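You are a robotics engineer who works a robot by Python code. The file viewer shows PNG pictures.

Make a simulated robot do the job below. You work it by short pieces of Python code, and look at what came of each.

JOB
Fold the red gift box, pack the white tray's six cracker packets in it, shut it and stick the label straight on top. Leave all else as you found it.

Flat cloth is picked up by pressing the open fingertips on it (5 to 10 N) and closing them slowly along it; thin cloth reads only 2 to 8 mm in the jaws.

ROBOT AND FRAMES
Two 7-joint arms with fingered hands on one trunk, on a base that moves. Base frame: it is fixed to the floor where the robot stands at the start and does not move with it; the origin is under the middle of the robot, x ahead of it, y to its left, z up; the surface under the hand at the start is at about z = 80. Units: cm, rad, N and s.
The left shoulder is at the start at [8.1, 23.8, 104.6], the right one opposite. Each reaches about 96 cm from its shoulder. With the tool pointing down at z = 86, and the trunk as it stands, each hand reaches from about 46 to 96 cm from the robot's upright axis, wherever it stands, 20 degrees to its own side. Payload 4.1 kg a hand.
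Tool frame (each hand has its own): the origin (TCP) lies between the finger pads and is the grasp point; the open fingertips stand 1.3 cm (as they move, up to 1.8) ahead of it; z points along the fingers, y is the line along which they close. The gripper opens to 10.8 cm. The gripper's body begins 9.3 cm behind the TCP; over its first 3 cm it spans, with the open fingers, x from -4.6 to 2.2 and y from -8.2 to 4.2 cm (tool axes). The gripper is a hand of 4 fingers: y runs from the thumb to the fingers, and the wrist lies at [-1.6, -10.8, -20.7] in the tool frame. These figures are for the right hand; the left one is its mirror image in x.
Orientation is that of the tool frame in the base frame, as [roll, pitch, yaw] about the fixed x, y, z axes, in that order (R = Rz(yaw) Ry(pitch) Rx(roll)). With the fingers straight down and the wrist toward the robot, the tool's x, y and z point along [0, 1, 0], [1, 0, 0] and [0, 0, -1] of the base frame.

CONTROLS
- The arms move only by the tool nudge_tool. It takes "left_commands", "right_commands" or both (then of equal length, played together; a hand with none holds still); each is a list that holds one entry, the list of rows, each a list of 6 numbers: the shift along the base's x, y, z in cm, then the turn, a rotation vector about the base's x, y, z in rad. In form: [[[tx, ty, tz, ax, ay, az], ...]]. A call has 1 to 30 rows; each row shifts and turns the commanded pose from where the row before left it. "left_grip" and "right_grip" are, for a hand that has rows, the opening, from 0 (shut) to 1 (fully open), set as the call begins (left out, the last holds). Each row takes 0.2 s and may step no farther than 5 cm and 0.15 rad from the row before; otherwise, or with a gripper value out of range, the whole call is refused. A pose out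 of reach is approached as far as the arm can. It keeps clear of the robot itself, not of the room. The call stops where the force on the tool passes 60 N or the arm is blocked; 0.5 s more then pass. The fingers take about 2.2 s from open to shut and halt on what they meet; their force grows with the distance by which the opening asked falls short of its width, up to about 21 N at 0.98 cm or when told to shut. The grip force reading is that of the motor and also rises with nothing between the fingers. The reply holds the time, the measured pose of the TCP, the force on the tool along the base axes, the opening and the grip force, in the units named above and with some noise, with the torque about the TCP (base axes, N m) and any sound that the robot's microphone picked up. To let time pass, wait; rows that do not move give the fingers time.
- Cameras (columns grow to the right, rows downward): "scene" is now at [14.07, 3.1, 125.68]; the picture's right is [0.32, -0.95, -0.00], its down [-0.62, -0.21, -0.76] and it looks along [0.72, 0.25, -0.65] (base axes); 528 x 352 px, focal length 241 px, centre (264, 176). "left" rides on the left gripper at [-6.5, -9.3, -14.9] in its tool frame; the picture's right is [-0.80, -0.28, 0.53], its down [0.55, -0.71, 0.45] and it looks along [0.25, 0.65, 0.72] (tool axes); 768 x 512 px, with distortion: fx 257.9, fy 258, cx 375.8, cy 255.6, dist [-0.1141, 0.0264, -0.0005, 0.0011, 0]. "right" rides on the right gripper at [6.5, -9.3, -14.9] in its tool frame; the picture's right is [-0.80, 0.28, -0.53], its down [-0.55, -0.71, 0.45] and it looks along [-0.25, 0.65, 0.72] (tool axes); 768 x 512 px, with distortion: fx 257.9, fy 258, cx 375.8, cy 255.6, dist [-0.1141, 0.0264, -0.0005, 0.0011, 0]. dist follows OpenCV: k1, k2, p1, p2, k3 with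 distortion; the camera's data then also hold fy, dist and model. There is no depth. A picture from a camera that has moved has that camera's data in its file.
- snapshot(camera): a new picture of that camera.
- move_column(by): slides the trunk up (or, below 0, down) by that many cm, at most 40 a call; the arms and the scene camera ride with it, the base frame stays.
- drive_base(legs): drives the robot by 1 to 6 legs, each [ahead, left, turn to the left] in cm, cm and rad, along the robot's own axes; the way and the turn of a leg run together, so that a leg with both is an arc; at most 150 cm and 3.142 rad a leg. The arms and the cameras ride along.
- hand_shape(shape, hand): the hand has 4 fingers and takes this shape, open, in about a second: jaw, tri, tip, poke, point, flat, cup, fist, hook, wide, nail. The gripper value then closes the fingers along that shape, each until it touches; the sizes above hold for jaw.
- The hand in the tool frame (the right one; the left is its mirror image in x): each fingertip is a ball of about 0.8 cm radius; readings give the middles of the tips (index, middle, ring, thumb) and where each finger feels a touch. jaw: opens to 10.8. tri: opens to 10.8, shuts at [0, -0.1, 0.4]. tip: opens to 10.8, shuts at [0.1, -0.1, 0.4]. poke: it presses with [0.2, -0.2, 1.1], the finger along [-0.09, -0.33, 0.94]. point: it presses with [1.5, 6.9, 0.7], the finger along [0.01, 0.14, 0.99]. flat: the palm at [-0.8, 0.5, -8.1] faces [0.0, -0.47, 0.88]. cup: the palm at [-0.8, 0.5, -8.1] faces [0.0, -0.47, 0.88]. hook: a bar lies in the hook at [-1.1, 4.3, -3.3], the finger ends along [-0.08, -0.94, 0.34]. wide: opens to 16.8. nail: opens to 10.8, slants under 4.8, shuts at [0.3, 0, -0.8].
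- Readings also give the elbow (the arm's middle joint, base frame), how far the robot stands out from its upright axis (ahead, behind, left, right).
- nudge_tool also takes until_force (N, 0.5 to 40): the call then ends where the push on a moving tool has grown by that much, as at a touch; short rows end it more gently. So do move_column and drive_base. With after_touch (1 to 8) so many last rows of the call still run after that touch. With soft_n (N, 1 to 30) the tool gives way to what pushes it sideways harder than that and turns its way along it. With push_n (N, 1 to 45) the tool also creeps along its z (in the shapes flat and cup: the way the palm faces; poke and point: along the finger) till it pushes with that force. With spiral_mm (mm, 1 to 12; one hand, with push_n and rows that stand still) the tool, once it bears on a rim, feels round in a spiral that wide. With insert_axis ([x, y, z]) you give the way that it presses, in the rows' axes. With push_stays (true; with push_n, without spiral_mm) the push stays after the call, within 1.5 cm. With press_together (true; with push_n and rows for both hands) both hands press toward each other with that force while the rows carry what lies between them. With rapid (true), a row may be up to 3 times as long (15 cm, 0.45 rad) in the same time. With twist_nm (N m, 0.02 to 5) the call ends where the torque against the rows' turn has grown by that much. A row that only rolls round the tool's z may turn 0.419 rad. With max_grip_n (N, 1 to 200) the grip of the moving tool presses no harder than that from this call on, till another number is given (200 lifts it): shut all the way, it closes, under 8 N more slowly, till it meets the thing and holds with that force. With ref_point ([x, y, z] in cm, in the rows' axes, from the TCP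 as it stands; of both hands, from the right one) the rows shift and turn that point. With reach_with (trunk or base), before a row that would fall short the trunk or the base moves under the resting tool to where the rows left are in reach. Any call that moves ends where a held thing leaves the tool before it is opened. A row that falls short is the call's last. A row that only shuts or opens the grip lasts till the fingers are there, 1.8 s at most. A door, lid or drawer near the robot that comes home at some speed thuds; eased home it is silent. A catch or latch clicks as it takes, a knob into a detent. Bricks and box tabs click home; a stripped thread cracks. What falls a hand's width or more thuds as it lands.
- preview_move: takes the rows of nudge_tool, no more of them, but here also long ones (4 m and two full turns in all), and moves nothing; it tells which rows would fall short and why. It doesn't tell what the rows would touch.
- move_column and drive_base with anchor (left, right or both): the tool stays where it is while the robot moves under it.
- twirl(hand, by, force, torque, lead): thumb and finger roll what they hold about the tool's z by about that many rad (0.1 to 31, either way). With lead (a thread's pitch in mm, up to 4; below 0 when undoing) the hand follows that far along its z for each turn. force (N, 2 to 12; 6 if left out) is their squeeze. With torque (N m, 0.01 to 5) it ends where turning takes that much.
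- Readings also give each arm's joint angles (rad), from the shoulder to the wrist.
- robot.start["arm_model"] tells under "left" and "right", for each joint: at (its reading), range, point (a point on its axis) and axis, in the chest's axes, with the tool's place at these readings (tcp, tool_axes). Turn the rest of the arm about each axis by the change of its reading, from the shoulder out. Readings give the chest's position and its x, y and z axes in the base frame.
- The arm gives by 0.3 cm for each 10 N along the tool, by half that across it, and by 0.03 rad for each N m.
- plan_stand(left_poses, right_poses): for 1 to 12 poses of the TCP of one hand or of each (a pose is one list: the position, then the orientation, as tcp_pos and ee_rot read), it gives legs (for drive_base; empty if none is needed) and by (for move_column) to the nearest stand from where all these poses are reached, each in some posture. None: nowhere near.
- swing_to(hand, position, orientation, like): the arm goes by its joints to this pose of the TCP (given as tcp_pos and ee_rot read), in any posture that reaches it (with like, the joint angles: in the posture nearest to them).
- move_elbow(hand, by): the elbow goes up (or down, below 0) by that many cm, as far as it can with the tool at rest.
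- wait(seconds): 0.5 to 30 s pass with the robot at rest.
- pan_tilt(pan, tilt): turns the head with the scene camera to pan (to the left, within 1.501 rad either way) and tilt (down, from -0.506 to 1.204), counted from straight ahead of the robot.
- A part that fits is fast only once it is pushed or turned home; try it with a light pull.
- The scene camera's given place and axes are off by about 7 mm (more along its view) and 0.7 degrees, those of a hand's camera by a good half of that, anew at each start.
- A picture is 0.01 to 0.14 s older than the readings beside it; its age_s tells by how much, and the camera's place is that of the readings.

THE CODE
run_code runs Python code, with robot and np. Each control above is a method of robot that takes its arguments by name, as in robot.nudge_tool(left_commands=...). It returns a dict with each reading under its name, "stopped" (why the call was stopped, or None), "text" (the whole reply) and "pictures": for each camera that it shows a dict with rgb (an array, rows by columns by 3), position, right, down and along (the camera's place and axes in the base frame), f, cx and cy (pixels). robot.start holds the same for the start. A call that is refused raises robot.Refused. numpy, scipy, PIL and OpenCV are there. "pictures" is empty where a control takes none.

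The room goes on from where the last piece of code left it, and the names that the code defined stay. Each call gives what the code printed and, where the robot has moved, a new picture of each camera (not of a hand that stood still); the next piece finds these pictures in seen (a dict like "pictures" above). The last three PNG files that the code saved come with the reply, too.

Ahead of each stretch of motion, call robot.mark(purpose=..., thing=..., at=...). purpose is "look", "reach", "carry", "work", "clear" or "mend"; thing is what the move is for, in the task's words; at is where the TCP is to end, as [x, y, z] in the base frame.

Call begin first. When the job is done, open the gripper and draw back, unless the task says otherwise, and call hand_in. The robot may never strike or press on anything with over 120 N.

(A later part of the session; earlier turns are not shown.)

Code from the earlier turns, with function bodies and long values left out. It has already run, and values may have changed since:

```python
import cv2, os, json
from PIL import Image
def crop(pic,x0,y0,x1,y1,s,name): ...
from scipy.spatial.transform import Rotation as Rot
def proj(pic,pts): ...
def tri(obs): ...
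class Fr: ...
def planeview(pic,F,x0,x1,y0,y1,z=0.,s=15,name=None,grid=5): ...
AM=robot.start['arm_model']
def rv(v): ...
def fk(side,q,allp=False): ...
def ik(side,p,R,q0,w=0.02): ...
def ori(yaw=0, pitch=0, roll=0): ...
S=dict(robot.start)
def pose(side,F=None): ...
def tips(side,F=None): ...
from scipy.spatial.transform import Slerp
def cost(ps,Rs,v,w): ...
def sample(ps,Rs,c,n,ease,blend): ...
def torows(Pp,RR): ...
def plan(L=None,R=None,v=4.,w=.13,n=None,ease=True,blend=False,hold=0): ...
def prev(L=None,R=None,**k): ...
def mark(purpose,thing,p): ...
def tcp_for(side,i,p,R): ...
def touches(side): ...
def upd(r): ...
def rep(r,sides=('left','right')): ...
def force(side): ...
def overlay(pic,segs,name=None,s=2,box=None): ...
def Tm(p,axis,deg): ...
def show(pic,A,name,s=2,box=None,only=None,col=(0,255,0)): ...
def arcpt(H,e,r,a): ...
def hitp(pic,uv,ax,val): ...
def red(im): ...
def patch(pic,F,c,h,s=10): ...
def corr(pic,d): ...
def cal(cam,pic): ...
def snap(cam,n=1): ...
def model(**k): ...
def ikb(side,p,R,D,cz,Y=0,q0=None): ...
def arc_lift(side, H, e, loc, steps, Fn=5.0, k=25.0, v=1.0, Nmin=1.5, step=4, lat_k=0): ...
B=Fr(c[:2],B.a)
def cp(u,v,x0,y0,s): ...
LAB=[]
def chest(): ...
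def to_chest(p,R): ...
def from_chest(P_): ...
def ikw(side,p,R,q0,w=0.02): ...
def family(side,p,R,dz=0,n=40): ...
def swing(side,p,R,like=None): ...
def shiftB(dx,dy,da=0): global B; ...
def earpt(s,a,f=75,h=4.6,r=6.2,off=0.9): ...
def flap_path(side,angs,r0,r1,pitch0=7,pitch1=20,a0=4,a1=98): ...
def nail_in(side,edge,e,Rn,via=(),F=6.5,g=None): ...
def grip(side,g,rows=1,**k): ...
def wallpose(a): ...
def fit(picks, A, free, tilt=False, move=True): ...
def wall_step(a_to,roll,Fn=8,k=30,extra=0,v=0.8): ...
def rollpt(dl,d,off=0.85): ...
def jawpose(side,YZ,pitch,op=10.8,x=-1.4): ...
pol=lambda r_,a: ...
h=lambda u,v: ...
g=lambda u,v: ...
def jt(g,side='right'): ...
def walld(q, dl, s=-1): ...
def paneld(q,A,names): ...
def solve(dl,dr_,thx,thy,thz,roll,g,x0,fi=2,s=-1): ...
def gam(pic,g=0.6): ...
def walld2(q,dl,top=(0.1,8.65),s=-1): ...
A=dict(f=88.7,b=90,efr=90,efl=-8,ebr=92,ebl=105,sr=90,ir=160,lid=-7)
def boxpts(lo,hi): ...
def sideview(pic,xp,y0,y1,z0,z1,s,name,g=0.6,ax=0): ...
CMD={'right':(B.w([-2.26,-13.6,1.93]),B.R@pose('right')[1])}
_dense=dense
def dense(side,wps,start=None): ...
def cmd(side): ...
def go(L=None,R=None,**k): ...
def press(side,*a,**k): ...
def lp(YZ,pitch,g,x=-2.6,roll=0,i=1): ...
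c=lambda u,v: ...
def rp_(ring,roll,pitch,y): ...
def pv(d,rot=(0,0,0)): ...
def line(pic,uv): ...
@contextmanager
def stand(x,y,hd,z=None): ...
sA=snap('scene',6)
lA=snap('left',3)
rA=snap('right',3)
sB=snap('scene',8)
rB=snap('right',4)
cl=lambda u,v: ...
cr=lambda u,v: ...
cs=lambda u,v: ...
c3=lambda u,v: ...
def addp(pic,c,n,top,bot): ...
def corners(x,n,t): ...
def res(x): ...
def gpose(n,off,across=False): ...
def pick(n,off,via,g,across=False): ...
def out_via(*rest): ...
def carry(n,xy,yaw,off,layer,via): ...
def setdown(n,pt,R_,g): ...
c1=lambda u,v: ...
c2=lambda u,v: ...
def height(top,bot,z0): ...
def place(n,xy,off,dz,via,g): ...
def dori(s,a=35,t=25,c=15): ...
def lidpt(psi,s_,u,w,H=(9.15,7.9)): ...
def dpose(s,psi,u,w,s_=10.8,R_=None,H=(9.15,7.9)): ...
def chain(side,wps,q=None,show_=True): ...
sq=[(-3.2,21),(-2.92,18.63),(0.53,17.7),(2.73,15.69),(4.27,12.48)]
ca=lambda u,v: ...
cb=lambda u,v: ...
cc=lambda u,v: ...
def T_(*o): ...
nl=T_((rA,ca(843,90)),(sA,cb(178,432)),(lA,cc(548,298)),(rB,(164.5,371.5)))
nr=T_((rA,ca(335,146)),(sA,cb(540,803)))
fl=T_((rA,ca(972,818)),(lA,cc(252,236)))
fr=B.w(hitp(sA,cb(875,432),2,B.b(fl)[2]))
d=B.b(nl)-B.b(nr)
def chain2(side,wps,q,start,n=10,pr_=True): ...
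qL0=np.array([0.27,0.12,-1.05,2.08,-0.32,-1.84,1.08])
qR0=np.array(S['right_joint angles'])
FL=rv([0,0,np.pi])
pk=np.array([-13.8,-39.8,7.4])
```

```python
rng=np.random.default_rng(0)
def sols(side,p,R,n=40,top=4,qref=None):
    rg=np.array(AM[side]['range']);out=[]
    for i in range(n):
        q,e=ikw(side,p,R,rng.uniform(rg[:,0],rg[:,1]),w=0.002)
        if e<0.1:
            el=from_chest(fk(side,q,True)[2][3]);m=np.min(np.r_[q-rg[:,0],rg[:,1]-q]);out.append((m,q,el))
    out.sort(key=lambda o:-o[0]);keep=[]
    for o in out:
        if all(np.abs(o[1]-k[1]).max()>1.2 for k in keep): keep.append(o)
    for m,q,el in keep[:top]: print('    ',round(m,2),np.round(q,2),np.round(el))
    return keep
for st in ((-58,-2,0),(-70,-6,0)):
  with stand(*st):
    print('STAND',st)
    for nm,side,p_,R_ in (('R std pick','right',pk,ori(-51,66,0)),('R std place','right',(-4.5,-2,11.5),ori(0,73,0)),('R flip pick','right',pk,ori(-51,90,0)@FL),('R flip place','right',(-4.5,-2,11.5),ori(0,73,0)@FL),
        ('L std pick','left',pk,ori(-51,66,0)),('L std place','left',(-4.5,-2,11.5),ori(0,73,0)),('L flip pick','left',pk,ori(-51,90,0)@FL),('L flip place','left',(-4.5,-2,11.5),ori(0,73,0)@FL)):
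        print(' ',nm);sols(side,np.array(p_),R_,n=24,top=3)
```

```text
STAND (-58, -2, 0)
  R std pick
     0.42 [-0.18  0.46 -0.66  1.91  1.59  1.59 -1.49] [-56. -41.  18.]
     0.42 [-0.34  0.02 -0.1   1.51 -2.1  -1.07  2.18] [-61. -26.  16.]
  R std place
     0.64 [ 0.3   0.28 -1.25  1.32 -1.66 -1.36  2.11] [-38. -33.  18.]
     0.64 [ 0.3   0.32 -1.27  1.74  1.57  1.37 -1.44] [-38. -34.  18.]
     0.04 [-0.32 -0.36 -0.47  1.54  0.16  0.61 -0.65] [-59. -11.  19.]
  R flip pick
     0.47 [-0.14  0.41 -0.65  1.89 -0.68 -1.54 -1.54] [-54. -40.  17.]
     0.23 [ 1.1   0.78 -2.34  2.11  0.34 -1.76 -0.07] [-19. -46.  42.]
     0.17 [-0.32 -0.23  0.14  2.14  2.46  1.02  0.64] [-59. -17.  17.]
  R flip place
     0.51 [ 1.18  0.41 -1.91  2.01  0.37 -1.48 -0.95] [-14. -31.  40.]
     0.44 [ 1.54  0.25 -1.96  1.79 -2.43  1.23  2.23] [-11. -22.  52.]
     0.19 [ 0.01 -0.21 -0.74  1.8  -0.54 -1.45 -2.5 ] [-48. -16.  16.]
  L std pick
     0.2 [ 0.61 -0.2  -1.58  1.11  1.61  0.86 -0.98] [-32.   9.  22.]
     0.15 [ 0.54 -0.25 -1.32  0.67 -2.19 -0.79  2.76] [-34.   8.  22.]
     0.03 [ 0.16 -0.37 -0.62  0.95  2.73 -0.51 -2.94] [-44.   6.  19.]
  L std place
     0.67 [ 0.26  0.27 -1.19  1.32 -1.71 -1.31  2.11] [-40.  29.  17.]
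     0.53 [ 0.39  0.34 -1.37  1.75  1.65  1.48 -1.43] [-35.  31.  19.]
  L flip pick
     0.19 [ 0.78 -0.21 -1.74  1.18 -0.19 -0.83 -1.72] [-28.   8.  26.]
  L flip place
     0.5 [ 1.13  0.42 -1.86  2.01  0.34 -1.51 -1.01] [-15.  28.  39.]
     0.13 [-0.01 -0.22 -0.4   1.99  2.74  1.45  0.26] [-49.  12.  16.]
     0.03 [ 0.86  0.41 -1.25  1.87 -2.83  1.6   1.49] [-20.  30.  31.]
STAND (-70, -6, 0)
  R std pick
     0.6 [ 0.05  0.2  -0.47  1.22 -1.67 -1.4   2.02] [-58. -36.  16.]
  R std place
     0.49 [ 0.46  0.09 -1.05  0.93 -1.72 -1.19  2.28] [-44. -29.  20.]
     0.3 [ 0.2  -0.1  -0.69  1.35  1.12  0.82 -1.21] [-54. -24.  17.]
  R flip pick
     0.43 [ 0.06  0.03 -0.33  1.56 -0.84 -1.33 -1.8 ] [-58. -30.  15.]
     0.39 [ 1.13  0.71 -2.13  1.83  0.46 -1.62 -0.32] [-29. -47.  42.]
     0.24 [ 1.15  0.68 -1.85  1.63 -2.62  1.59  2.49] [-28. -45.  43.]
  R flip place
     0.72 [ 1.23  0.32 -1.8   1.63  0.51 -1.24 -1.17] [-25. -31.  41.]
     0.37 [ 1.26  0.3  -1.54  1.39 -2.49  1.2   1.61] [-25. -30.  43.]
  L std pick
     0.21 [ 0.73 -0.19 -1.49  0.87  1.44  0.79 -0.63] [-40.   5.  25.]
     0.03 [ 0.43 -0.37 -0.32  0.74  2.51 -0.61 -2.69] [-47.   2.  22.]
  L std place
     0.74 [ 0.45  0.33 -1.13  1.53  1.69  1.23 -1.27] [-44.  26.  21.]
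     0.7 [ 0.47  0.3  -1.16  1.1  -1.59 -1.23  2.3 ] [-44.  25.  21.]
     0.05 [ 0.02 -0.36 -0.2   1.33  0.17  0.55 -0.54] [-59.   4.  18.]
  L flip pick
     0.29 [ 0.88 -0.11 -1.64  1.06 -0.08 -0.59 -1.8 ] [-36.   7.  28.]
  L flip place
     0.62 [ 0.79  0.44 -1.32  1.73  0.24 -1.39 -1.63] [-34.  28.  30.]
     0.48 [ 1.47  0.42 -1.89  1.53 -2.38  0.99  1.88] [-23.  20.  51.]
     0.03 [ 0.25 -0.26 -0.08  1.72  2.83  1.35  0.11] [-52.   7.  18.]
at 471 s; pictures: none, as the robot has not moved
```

```python
p,R=pose('left');CMD.clear()
r=go(L=[(p+[0,0,4],R),(np.array([-0.3,2,13.5]),ori(-4,0,0))],v=3,blend=True,m=('clear','orange cracker packet','left'))
def legto(x_,y_,hd):
    tgt=B.w([x_,y_,0])[:2];x0,y0,h0=S['robot x, y, heading'];d=tgt-[x0,y0];c_,s_=np.cos(h0),np.sin(h0)
    return [float(d@[c_,s_]),float(d@[-s_,c_]),float(np.radians(hd)+B.a-h0)]
leg=legto(-58,-1,0);print(leg,B.b([*S['robot x, y, heading'][:2],80]))
mark('reach','red gift box',(-14,2,13.5))
r=upd(robot.drive_base(legs=[leg]));CMD.clear();rep(r)
print(B.b([*S['robot x, y, heading'][:2],80]),np.degrees(S['robot x, y, heading'][2]-B.a))
ps=snap('scene',4);pl=snap('left',3);pr=snap('right',3)
show(ps,A,'c.png',6,(180,160,360,330));show(pl,A,'a.png',2,(100,0,700,450));show(pr,A,'b.png',2,(200,0,700,400))
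```

```text
t 472.2 stopped: None
left p [-0.36  1.96 13.55] F [0.6 0.4 0.3] T [-0.   -0.02 -0.01] open 8.82 ff 0.0 q [ 0.26  0.18 -1.04  2.17 -0.28 -1.83  1.02]
   tips [[4.51, 0.72, 13.09], [4.78, 2.47, 13.14], [4.97, 4.3, 13.55], [-5.36, 2.98, 13.26]] touch None
[-13.630707263512504, -6.037879996320557, 0.06275046452043777] [-44.01748903   4.17122446   0.        ]
t 473.7 stopped: None
left p [-13.63  -0.91  13.33] F [-0.5  0.9  0.4] T [-0.01 -0.01  0.  ] open 8.82 ff 0.0 q [ 0.26  0.18 -1.04  2.17 -0.28 -1.83  1.02]
   tips [[-8.7, -1.85, 12.85], [-8.53, -0.08, 12.9], [-8.46, 1.75, 13.32], [-18.68, -0.2, 13.06]] touch None
right p [-13.37 -32.95  16.  ] F [-0.1  0.  -0.1] T [-0.03 -0.    0.01] open 8.47 ff 0.0 q [ 0.87  1.61 -1.48  2.31  1.72 -0.31 -0.98]
   tips [[-13.69, -28.1, 15.71], [-11.87, -28.1, 16.25], [-10.16, -28.37, 17.0], [-13.22, -37.7, 15.42]] touch None
[-57.47909136  -2.0385471    0.        ] 0.3007762273831
at 474 s; pictures: scene, right, left, c.png, a.png, b.png
```

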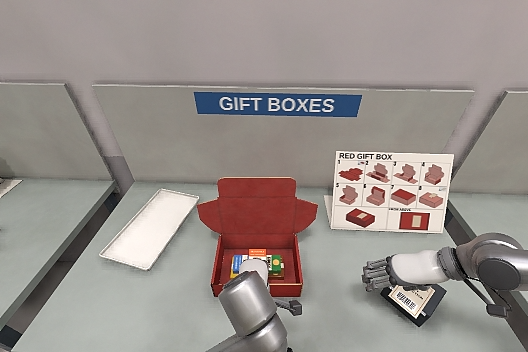

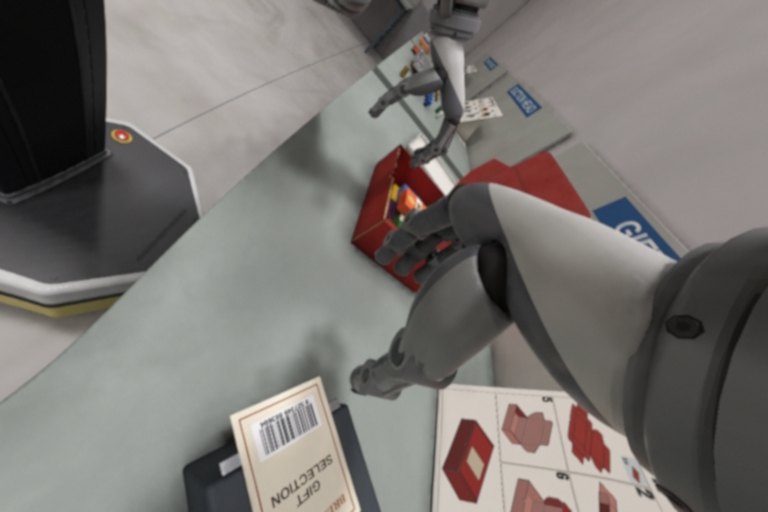

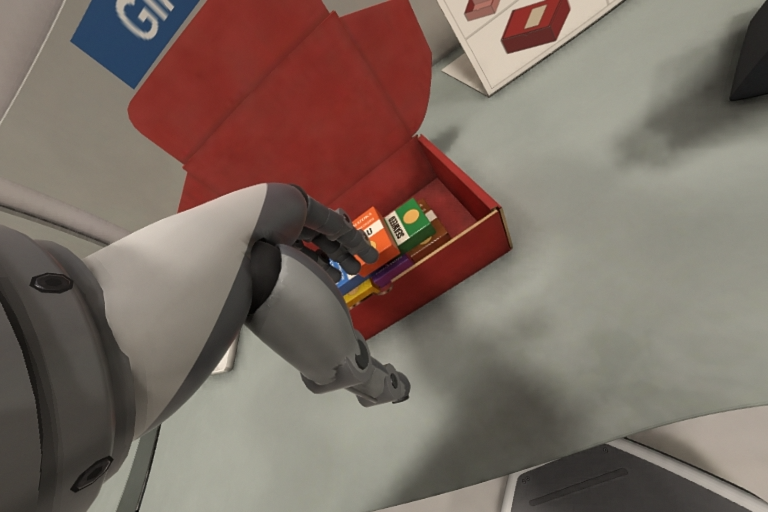

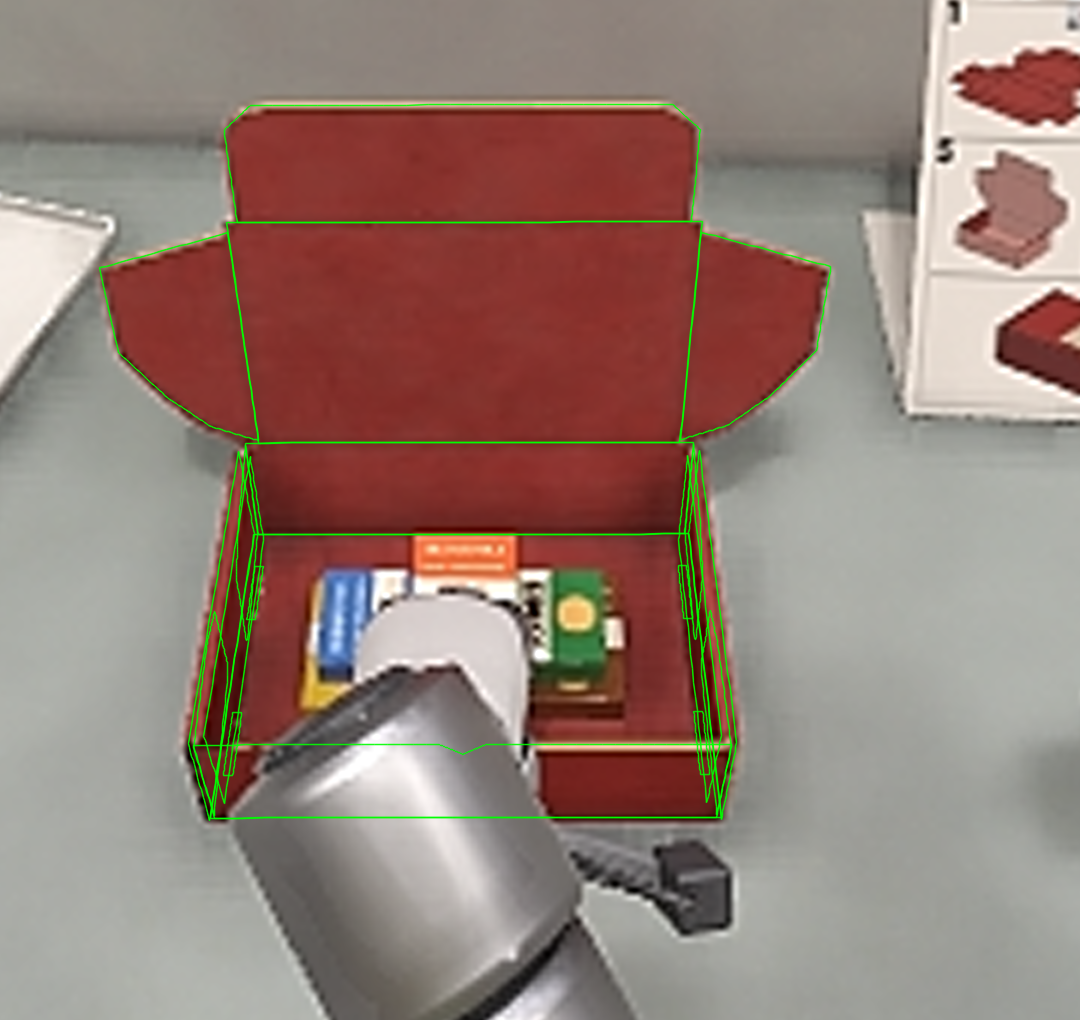

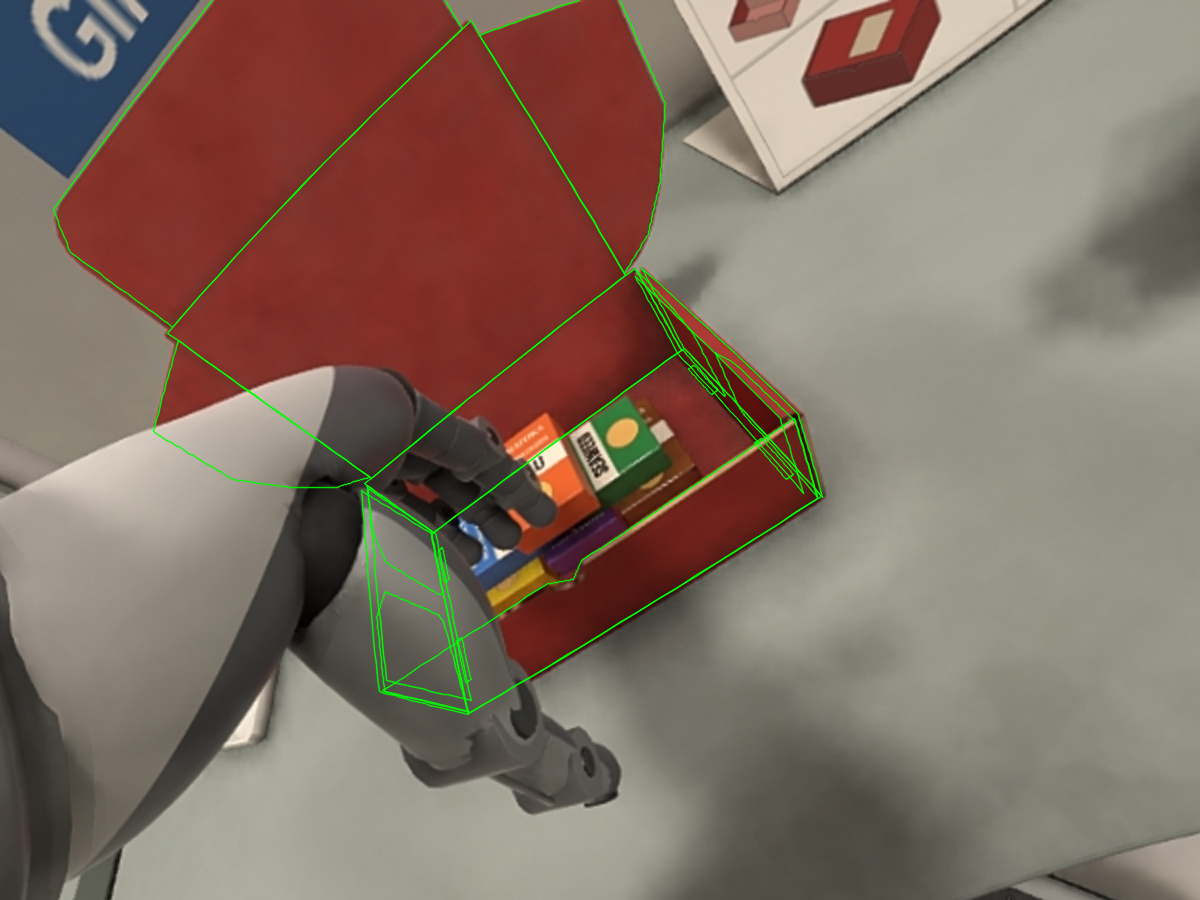

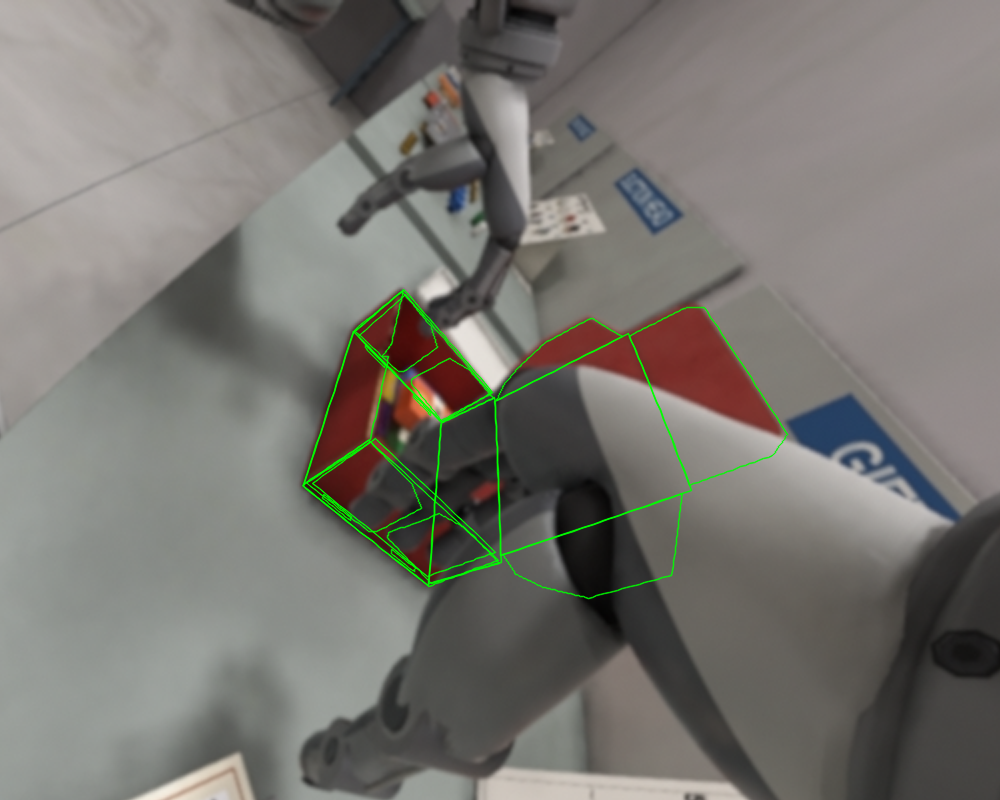

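```python
def toolview(pic,side,xt,name,y0=-10,y1=10,z0=-12,z1=3,s=55):
    p,R=pose(side);W=int((y1-y0)*s);H=int((z1-z0)*s);ys=y0+(np.arange(W)+.5)/s;zs=z0+(np.arange(H)+.5)/s
    pts=np.stack([np.full((H,W),xt),np.repeat(ys[None],H,0),np.repeat(zs[:,None],W,1)],-1)@R.T+p
    uv=proj(pic,B.w(pts)).astype(np.float32);im=np.ascontiguousarray(cv2.remap(gam(pic,0.6),uv[...,0],uv[...,1],cv2.INTER_CUBIC));ov=im.copy()
    for z in range(z0,z1): cv2.line(ov,(0,int((z-z0)*s)),(W,int((z-z0)*s)),(0,0,255),1);[cv2.putText(I,str(z),(0,int((z-z0)*s)-2),0,.5,(0,0,0),1) for I in (im,ov)]
    for y in range(y0,y1): cv2.line(ov,(int((y-y0)*s),0),(int((y-y0)*s),H),(0,0,255),1);[cv2.putText(I,str(y),(int((y-y0)*s)+2,12),0,.5,(0,0,0),1) for I in (im,ov)]
    im=cv2.addWeighted(im,.7,ov,.3,0)
    for t_ in S[side+'_fingertips']: cv2.circle(im,(int((t_[1]-y0)*s),int((t_[2]-z0)*s)),int(0.8*s),(0,255,0),1)
    Image.fromarray(im).save(name)
pr=snap('right',8);toolview(pr,'left',-0.9,'a.png');print(S['left_fingertips'])
appL=[(np.array([-9,18,17.]),ori(-45,8,18)),dpose(1,93.6,6,25),dpose(1,93.6,-3.2,20.6)]
appR=[dpose(-1,93.6,8,26.5),dpose(-1,93.6,-3.2,20.6)]
print([np.round(w[0],1) for w in appL],[np.round(w[0],1) for w in appR])
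prev(appL,appR,blend=True)
prev(appL+[dpose(1,93.6,4.27,12.5),dpose(1,31,4.27,12.5)],appR+[dpose(-1,93.6,4.27,12.5),dpose(-1,31,4.27,12.5)],v=4.9,w=0.149,ease=False)
```

```text
[[-0.9, 4.94, 0.47], [0.87, 5.09, 0.41], [2.7, 5.15, -0.01], [0.67, -5.06, 0.28]]
[array([-9., 18., 17.]), array([ 6.3, 29.5, 18.8]), array([15.5, 25.1, 18.3])] [array([  4.3, -31. ,  19. ]), array([ 15.5, -25.1,  18.3])]
21 rows: every row is in reach
left fingertips at the last pose, as now bent (base frame): [[85.3, 43.1, 98.6], [86.0, 43.2, 100.2], [86.5, 43.5, 102.0], [88.9, 52.6, 97.6]]
right fingertips at the last pose, as now bent (base frame): [[92.6, 2.6, 98.4], [93.4, 2.8, 100.1], [94.0, 2.7, 101.9], [99.0, -4.7, 97.4]]
22 rows: every row is in reach
left fingertips at the last pose, as now bent (base frame): [[71.6, 32.4, 89.9], [72.3, 32.5, 91.5], [72.9, 32.8, 93.3], [75.3, 41.9, 88.9]]
right fingertips at the last pose, as now bent (base frame): [[76.2, 7.8, 89.7], [77.0, 8.0, 91.4], [77.6, 8.0, 93.2], [82.6, 0.6, 88.8]]
at 474 s; pictures: scene, a.png
```

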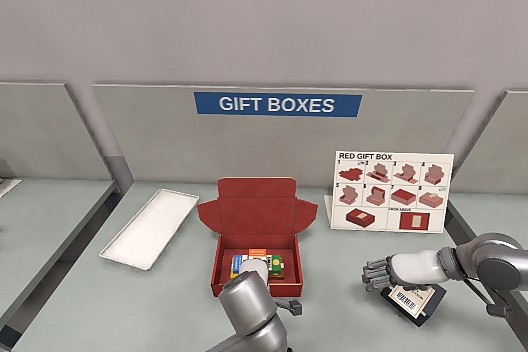

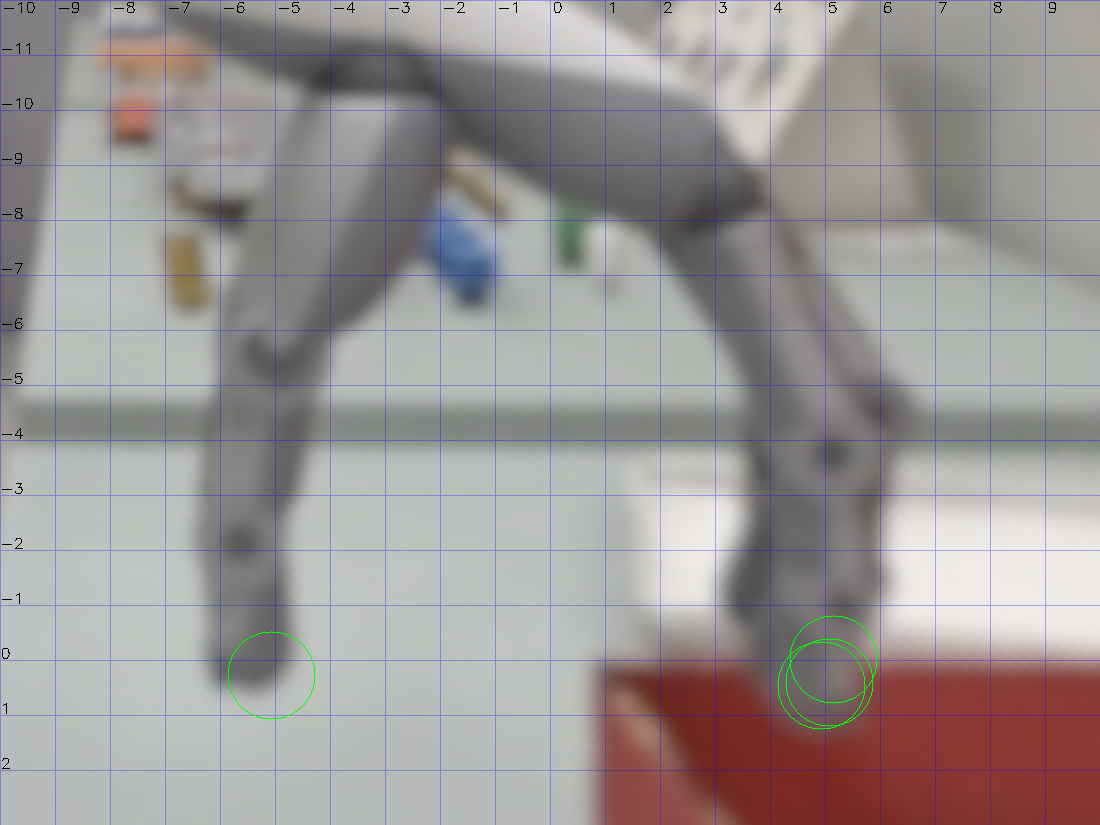

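```python
RD={s:dori(s,35,25,32) for s in (1,-1)};print(np.round(RD[1],2))
dp=lambda s,psi,u,w,s_=9.6,H=(9.15,7.9):dpose(s,psi,u,w,s_,RD[s],H)
app=lambda s:[dp(s,93.6,8,25.5),dp(s,93.6,0.5,23.2),dp(s,93.6,-3.3,21.0),dp(s,93.6,-3.5,19.0)]
appL=[(np.array([-11,16,16.5]),ori(-42,10,20))]+app(1);appR=app(-1)
prev(appL+[dp(1,93.6,3.57,12.5),dp(1,31,3.57,12.5)],appR+[dp(-1,93.6,3.57,12.5),dp(-1,31,3.57,12.5)],v=4.9,w=0.149,ease=False)
for side,wps in (('left',appL+[dp(1,93.6,3.57,12.5),dp(1,31,3.57,12.5)]),('right',appR+[dp(-1,93.6,3.57,12.5),dp(-1,31,3.57,12.5)])):
    chain2(side,wps,np.array(S[side+'_joint angles']),pose(side))
```

```text
[[ 0.6  -0.3   0.74]
 [ 0.23 -0.82 -0.52]
 [ 0.77  0.48 -0.42]]
21 rows: every row is in reach
left fingertips at the last pose, as now bent (base frame): [[72.9, 32.7, 89.9], [73.8, 33.2, 91.4], [74.4, 34.0, 92.9], [75.1, 42.0, 86.3]]
right fingertips at the last pose, as now bent (base frame): [[77.5, 8.0, 89.6], [78.6, 7.8, 91.1], [79.5, 7.3, 92.7], [82.5, 0.5, 86.1]]
   [-11.  16.  16.] [ 0.21  0.92 -0.94  2.44 -0.01 -1.11  0.49] 0.0 [-42.  51.  29.]
   [ 4. 30. 16.] [ 0.33  1.06 -0.87  1.35 -0.04  0.95  0.03] 0.0 [-38.  54.  35.]
   [11. 28. 16.] [ 0.53  0.92 -0.96  1.09 -0.04  1.01  0.08] 0.0 [-31.  49.  33.]
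   [15. 26. 16.] [ 0.63  0.82 -1.01  0.94 -0.04  1.04  0.1 ] 0.0 [-28.  46.  33.]
   [15. 24. 16.] [ 0.63  0.81 -1.01  0.97 -0.04  0.99  0.1 ] 0.0 [-28.  46.  32.]
   [ 8. 17. 16.] [ 0.45  0.87 -0.92  1.4  -0.11  0.7   0.07] 0.0 [-33.  49.  31.]
   [ 1. 17.  8.] [ 0.27  0.82 -0.9   1.4  -0.13  0.74 -0.08] 0.0 [-39.  48.  27.]
   [  4. -30.  16.] [ 0.24  0.95 -0.34  1.56  2.54 -0.89 -2.49] 0.0 [-40. -56.  32.]
   [ 11. -28.  16.] [ 0.44  0.83 -0.4   1.33  2.47 -0.94 -2.47] 0.0 [-33. -52.  31.]
   [ 15. -26.  16.] [ 0.54  0.75 -0.43  1.19  2.43 -0.97 -2.47] 0.0 [-29. -49.  31.]
   [ 15. -24.  16.] [ 0.55  0.74 -0.45  1.22  2.41 -0.92 -2.46] 0.0 [-29. -48.  30.]
   [  8. -17.  16.] [ 0.42  0.81 -0.55  1.62  2.39 -0.62 -2.38] 0.0 [-33. -51.  29.]
   [  1. -17.   8.] [ 0.22  0.75 -0.51  1.62  2.39 -0.67 -2.56] 0.0 [-39. -50.  25.]
at 474 s; pictures: scene
```

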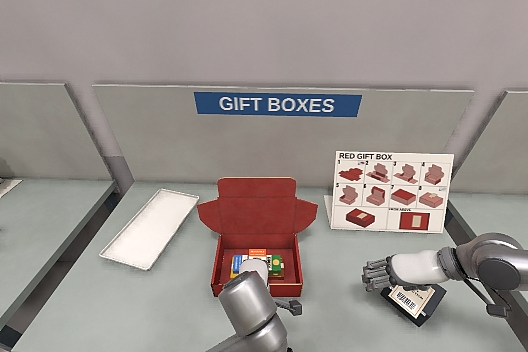

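```python
FJ={'index':[(-0.9,4.94,0.47),(-0.9,5.35,-1.0),(-0.9,5.1,-3.75),(-0.9,2.7,-8.4)],'middle':[(0.95,5.1,0.41),(1.0,5.9,-1.05),(1.1,6.1,-4.0),(1.3,3.2,-8.8)],'ring':[(2.75,5.15,0),(2.9,5.7,-1.4),(3.1,5.6,-4.1),(3.5,2.6,-8.4)]}
def fpts(n):
    J=np.array(FJ[n]);return np.vstack([J[i]+(J[i+1]-J[i])*f for i in range(3) for f in np.linspace(0,1,7)[:-1]])
def clear_(pr_,AA,names):
    p_,R_=pr_;out={}
    for n in FJ:
        d=[paneld(p_+R_@q_,AA,names) for q_ in fpts(n)];i=int(np.argmin(d));out[n]=(round(d[i]-0.92,2),round(fpts(n)[i][2],1))
    return out
def AA(psi,th,tk=0): return dict(f=89,b=84.1,lid=180-84.1-psi,dl=th,dr=th,tk=tk,sl=90,sr=90,il=180,ir=180)
def solve_th(pr_,psi):
    for th in np.arange(110,-10,-1.):
        c=clear_(pr_,AA(psi,th),['dl'])
        if min(v[0] for v in c.values())<0: return th+1,c
R1=dori(1,35,32,30);R2=dori(1,42,52,30)
for u,w in ((-3.3,19.2),(-2.9,18.2),(-0.55,17.8),(1.55,16.6),(2.8,15.3),(3.7,14.0),(4.0,12.55)):
    pr_=dpose(1,93.6,u,w,10.0,R1);print((u,w),solve_th(pr_,93.6))
for psi,f in ((70,0.4),(50,0.7),(31,1)):
    R_=Slerp([0,1],Rot.from_matrix([R1,R2]))(f).as_matrix();pr_=dpose(1,psi,4.0,12.55,10.0,R_)
    print(psi,solve_th(pr_,psi),'lid',clear_(pr_,AA(psi,95),['lid']),'ridge',clear_(pr_,AA(psi,95),['sl','il']))
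    print('   wrist',np.round(pr_[0]+R_@[1.6,-10.8,-20.7],1),'cam',np.round(pr_[0]+R_@[-6.5,-9.3,-14.9],1),'thumb',np.round(pr_[0]+R_@[0.7,-5,0.3],1))
```

```text
(-3.3, 19.2) None
(-2.9, 18.2) (np.float64(1.0), {'index': (np.float64(-0.04), np.float64(-2.8)), 'middle': (np.float64(0.29), np.float64(-3.5)), 'ring': (np.float64(2.27), np.float64(-3.2))})
(-0.55, 17.8) (np.float64(21.0), {'index': (np.float64(-0.02), np.float64(-2.8)), 'middle': (np.float64(0.3), np.float64(-3.5)), 'ring': (np.float64(2.26), np.float64(-3.2))})
(1.55, 16.6) (np.float64(41.0), {'index': (np.float64(-0.04), np.float64(-2.8)), 'middle': (np.float64(0.25), np.float64(-3.5)), 'ring': (np.float64(1.92), np.float64(-2.3))})
(2.8, 15.3) (np.float64(57.0), {'index': (np.float64(-0.06), np.float64(-1.0)), 'middle': (np.float64(0.25), np.float64(-3.0)), 'ring': (np.float64(1.4), np.float64(-1.4))})
(3.7, 14.0) (np.float64(74.0), {'index': (np.float64(-0.04), np.float64(-1.0)), 'middle': (np.float64(0.08), np.float64(-1.0)), 'ring': (np.float64(0.96), np.float64(-1.4))})
(4.0, 12.55) (np.float64(95.0), {'index': (np.float64(-0.06), np.float64(0.5)), 'middle': (np.float64(0.03), np.float64(0.4)), 'ring': (np.float64(0.39), np.float64(0.0))})
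70 (np.float64(99.0), {'index': (np.float64(0.22), np.float64(0.5)), 'middle': (np.float64(-0.03), np.float64(0.4)), 'ring': (np.float64(-0.01), np.float64(0.0))}) lid {'index': (np.float64(3.1), np.float64(0.5)), 'middle': (np.float64(1.46), np.float64(0.4)), 'ring': (np.float64(0.21), np.float64(0.0))} ridge {'index': (np.float64(6.9), np.float64(0.5)), 'middle': (np.float64(8.23), np.float64(0.4)), 'ring': (np.float64(9.71), np.float64(0.0))}
   wrist [-4.6 36.5 25.2] cam [-7.5 32.1 16.6] thumb [ 5.9 21.5 13.3]
50 (np.float64(111.0), {'index': (np.float64(1.01), np.float64(0.5)), 'middle': (np.float64(0.12), np.float64(-1.0)), 'ring': (np.float64(-0.29), np.float64(0.0))}) lid {'index': (np.float64(3.11), np.float64(-1.0)), 'middle': (np.float64(1.14), np.float64(-1.0)), 'ring': (np.float64(-0.28), np.float64(-0.2))} ridge {'index': (np.float64(3.96), np.float64(0.5)), 'middle': (np.float64(5.17), np.float64(0.4)), 'ring': (np.float64(6.57), np.float64(0.0))}
   wrist [-5.2 36.1 24.2] cam [-9.  32.3 15.7] thumb [ 3.7 21.6 10.6]
31 (np.float64(111.0), {'index': (np.float64(1.0), np.float64(-1.0)), 'middle': (np.float64(-0.21), np.float64(-1.0)), 'ring': (np.float64(-0.59), np.float64(-0.9))}) lid {'index': (np.float64(2.15), np.float64(-3.3)), 'middle': (np.float64(0.16), np.float64(-3.0)), 'ring': (np.float64(-0.59), np.float64(-0.9))} ridge {'index': (np.float64(0.61), np.float64(0.5)), 'middle': (np.float64(1.67), np.float64(0.4)), 'ring': (np.float64(2.97), np.float64(0.0))}
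   wrist [-4.5 35.4 22.7] cam [-9.1 32.3 14.3] thumb [ 2.7 21.6  7.5]
at 474 s; pictures: none, as the robot has not moved
```

```python
RD={s:dori(s,35,32,33) for s in (1,-1)}
def dp(s,psi,u,w,H=(9.15,7.9),s_=10.0):
    f=np.clip((93.6-psi)/(93.6-31),0,1)
    return dpose(s,psi,u,w,s_,rv([0,np.radians(22*f),0])@RD[s],H)
for psi in (93.6,70,50,31):
    pr_=dp(1,psi,4.0,12.55);R_=pr_[1]
    f_=lambda d:{k:float(v[0]) for k,v in d.items()}
    print(psi,solve_th(pr_,psi)[0],f_(clear_(pr_,AA(psi,95),['dl'])),'lid',f_(clear_(pr_,AA(psi,95),['lid'])),'ridge',f_(clear_(pr_,AA(psi,95),['sl','il'])))
    print('   wrist',np.round(pr_[0]+R_@[1.6,-10.8,-20.7],1),'cam',np.round(pr_[0]+R_@[-6.5,-9.3,-14.9],1),'thumb',np.round(pr_[0]+R_@[0.7,-5,0.3],1))
app=lambda s:[dp(s,93.6,8,25.0,s_=12.5),dp(s,93.6,0.5,23.0,s_=11),dp(s,93.6,-3.0,21.0),dp(s,93.6,-3.2,19.0)]
appL=[(np.array([-11,16,17.5]),ori(-42,10,18))]+app(1);appR=app(-1)
ps_,Rs_=dense('right',appR)
print(np.round([p_+R_@[6.5,-9.3,-14.9] for p_,R_ in zip(ps_,Rs_)],1).tolist())
prev(appL+[dp(1,93.6,4,12.5),dp(1,31,4,12.5)],appR+[dp(-1,93.6,4,12.5),dp(-1,31,4,12.5)],v=4.9,w=0.149,ease=False)
```

```text
93.6 95.0 {'index': 0.01, 'middle': 0.16, 'ring': 0.58} lid {'index': 3.07, 'middle': 2.06, 'ring': 1.52} ridge {'index': 9.1, 'middle': 10.52, 'ring': 12.05}
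   wrist [-3.3 36.8 23.8] cam [-5.1 31.1 15.6] thumb [ 9.3 21.5 14.7]
70 95.0 {'index': 0.01, 'middle': 0.11, 'ring': 0.47} lid {'index': 3.11, 'middle': 1.51, 'ring': 0.61} ridge {'index': 6.89, 'middle': 8.13, 'ring': 9.5}
   wrist [-6.2 36.8 22.8] cam [-9.2 31.1 15. ] thumb [ 4.9 21.5 12. ]
50 95.0 {'index': 0.01, 'middle': 0.1, 'ring': 0.44} lid {'index': 3.07, 'middle': 1.17, 'ring': 0.48} ridge {'index': 3.95, 'middle': 5.01, 'ring': 6.23}
   wrist [-7.6 36.8 20.8] cam [-11.5  31.1  13.5] thumb [ 2.1 21.5  8.7]
31 95.0 {'index': 0.02, 'middle': 0.08, 'ring': 0.48} lid {'index': 2.35, 'middle': 0.74, 'ring': 0.58} ridge {'index': 0.59, 'middle': 1.46, 'ring': 2.53}
   wrist [-7.8 36.8 18.3] cam [-12.5  31.1  11.4] thumb [ 0.4 21.5  5.1]
[[-23.8, -42.4, 28.4], [-9.0, -43.6, 18.4], [-1.6, -41.6, 16.4], [1.9, -39.6, 15.2], [2.1, -37.6, 15.2]]
21 rows: every row is in reach
left fingertips at the last pose, as now bent (base frame): [[72.3, 32.6, 89.7], [73.8, 33.2, 90.6], [75.1, 34.0, 91.6], [72.5, 41.8, 85.2]]
right fingertips at the last pose, as now bent (base frame): [[76.9, 7.9, 89.5], [78.6, 7.9, 90.4], [80.1, 7.6, 91.4], [80.1, -0.2, 85.2]]
at 474 s; pictures: scene
```

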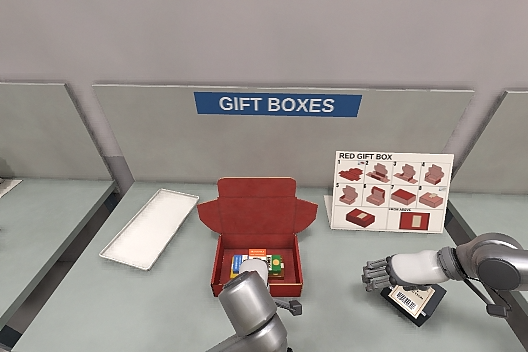

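```python
CMD.clear()
r=go(appL,appR,rg=0.8,v=4,w=0.14,blend=True,m=('reach','red gift box','left'))
print(np.round(pose('left')[0]-appL[-1][0],2),np.round(pose('right')[0]-appR[-1][0],2),np.round(B.b(S['left_elbow'])),np.round(B.b(S['right_elbow'])))
ps=snap('scene',3);pl=snap('left',2);pr=snap('right',2)
show(ps,A,'c.png',6,(160,160,360,310),only=['dl','dr','lid','front','base']);show(pl,A,'a.png',1.6,(0,0,768,512),only=['dl','dr','lid','front','base'])
```

```text
t 478.6 stopped: None
left p [14.23 23.54 16.33] F [ 0.2  0.4 -0.2] T [-0.01  0.01 -0.01] open 8.83 ff 0.0 q [ 0.69  0.93 -1.16  1.14  0.05  0.85  0.16]
   tips [[12.74, 18.93, 17.74], [13.86, 19.17, 19.09], [14.8, 19.68, 20.64], [16.1, 27.84, 14.31]] touch None
right p [ 14.4  -23.66  16.18] F [ 0.  -0.4  0.4] T [ 0.01 -0.05  0.01] open 8.97 ff 0.0 q [ 0.55  0.8  -0.49  1.34  2.32 -0.84 -2.25]
   tips [[12.9, -18.9, 17.6], [14.11, -19.26, 19.02], [15.02, -19.86, 20.52], [16.23, -27.95, 14.02]] touch None
[-0.31 -0.12  0.13] [-0.14 -0.   -0.02] [-28.  49.  36.] [-29. -50.  32.]
Traceback (most recent call last):
  File "code212", line 5, in <module>
    show(ps,A,'c.png',6,(160,160,360,310),only=['dl','dr','lid','front','base']);show(pl,A,'a.png',1.6,(0,0,768,512),only=['dl','dr','lid','front','base'])
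                                                                                 ~~~~^^^^^^^^^^^^^^^^^^^^^^^^^^^^^^^^^^^^^^^^^^^^^^^^^^^^^^^^^^^^^^^^^^^^^^
  File "code21", line 26, in show
    overlay(pic,segs,name,s,box)
    ~~~~~~~^^^^^^^^^^^^^^^^^^^^^
  File "code20", line 11, in overlay
    if box: im=im[box[1]*s:box[3]*s,box[0]*s:box[2]*s]
               ~~^^^^^^^^^^^^^^^^^^^^^^^^^^^^^^^^^^^^^
TypeError: slice indices must be integers or None or have an __index__ method
at 479 s; pictures: scene, right, left, c.png
```

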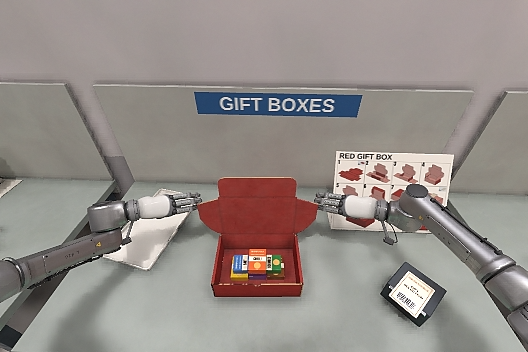

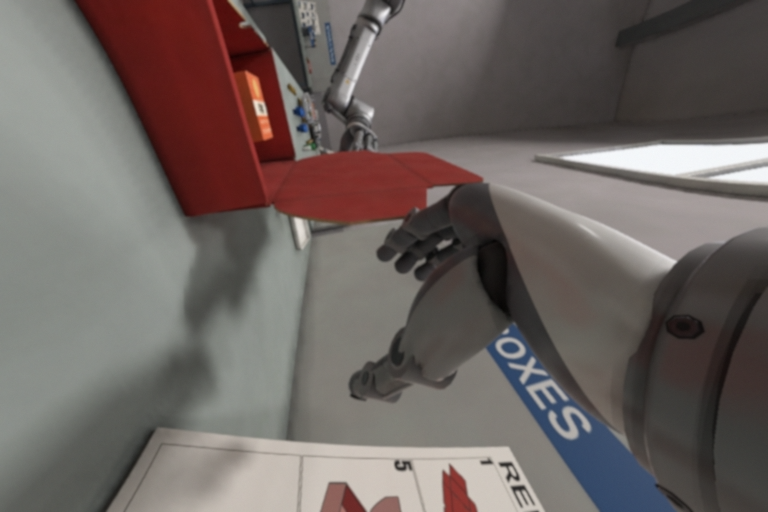

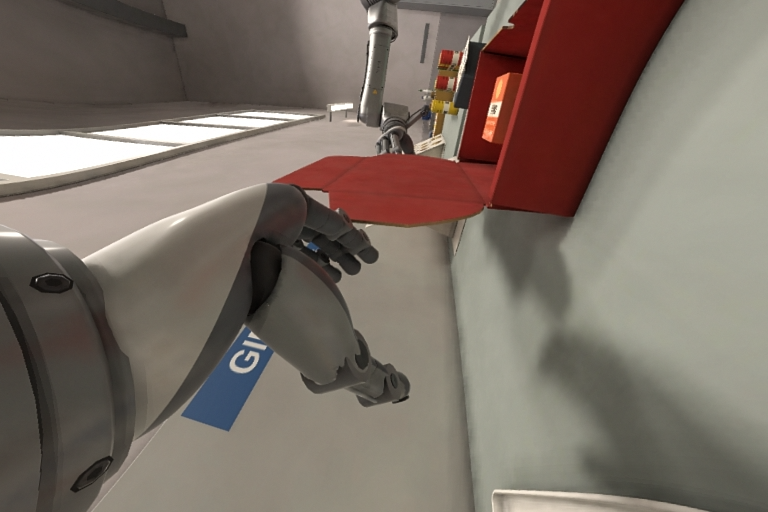

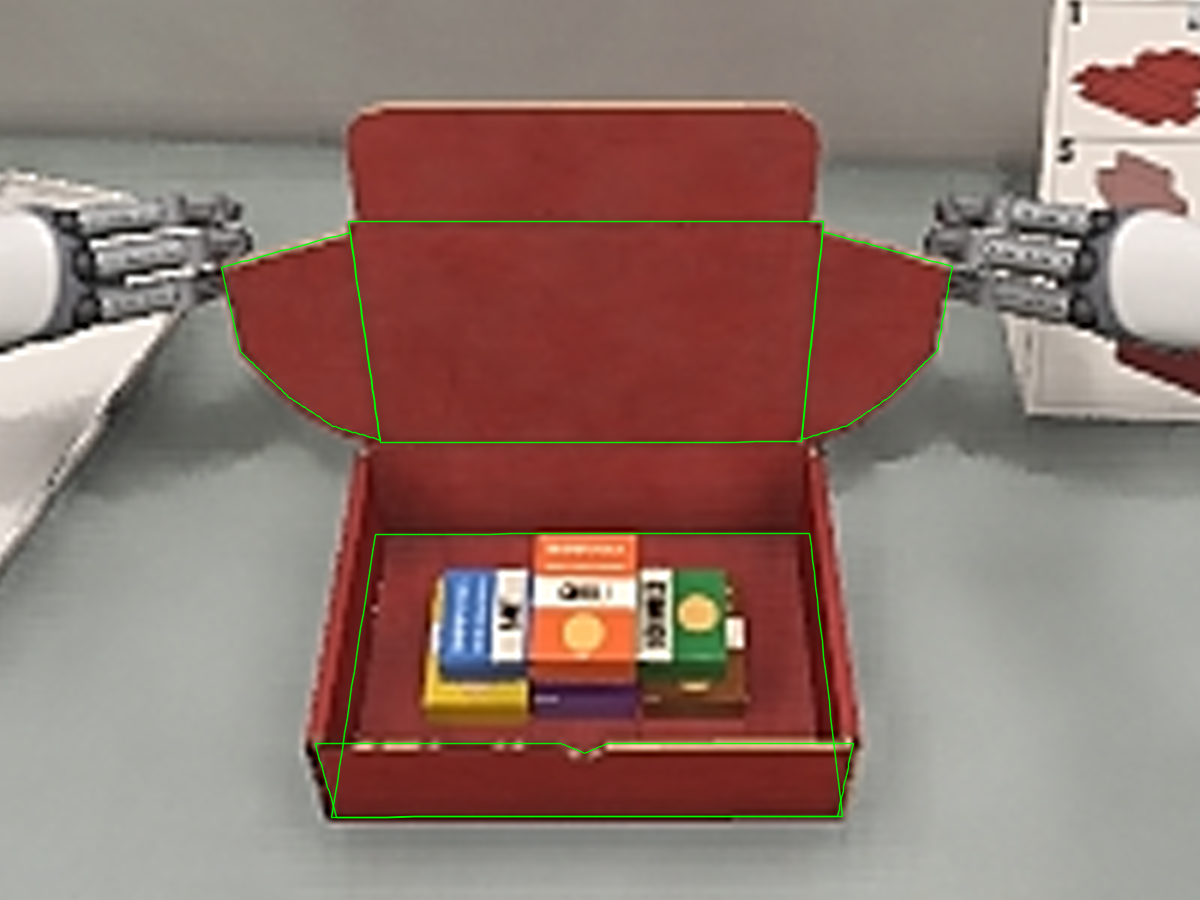

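```python
CMD.clear();ps6=ps
pth=[(-2.9,18.25),(-1.7,18.05),(-0.55,17.75),(0.55,17.25),(1.55,16.55),(2.3,15.85)]
r=go([dp(1,93.6,u,w) for u,w in pth],[dp(-1,93.6,u,w) for u,w in pth],v=0.9,m=('work','red gift box','left'))
ps=snap('scene',3);pl=snap('left',2);pr=snap('right',2)
A.update(dl=50,dr=50)
show(ps,A,'c.png',6,(160,160,360,310),only=['dl','dr','lid','front','base']);show(pl,A,'a.png',2,(200,0,768,400),only=['dl','dr','lid','front','base','tuck'])
```

```text
t 480.9 stopped: None
left p [ 8.89 20.41 16.72] F [0.8 1.1 0.3] T [-0.03  0.02 -0.01] open 8.72 ff 0.1 q [ 0.56  1.   -1.08  1.42  0.02  0.68  0.12]
   tips [[7.12, 15.52, 18.37], [8.5, 16.04, 19.47], [9.42, 16.55, 21.03], [10.79, 24.71, 14.72]] touch [[2.19, 18.82, 21.04], None, None, None]
right p [  9.07 -20.57  16.6 ] F [ 1.3 -0.5  0.4] T [0.02 0.03 0.  ] open 8.89 ff 0.0 q [ 0.45  0.87 -0.54  1.61  2.3  -0.66 -2.17]
   tips [[7.44, -15.58, 18.25], [8.78, -16.16, 19.43], [9.7, -16.76, 20.93], [10.9, -24.86, 14.44]] touch [[2.76, -18.51, 20.75], None, None, None]
at 481 s; pictures: scene, right, left, c.png, a.png
```

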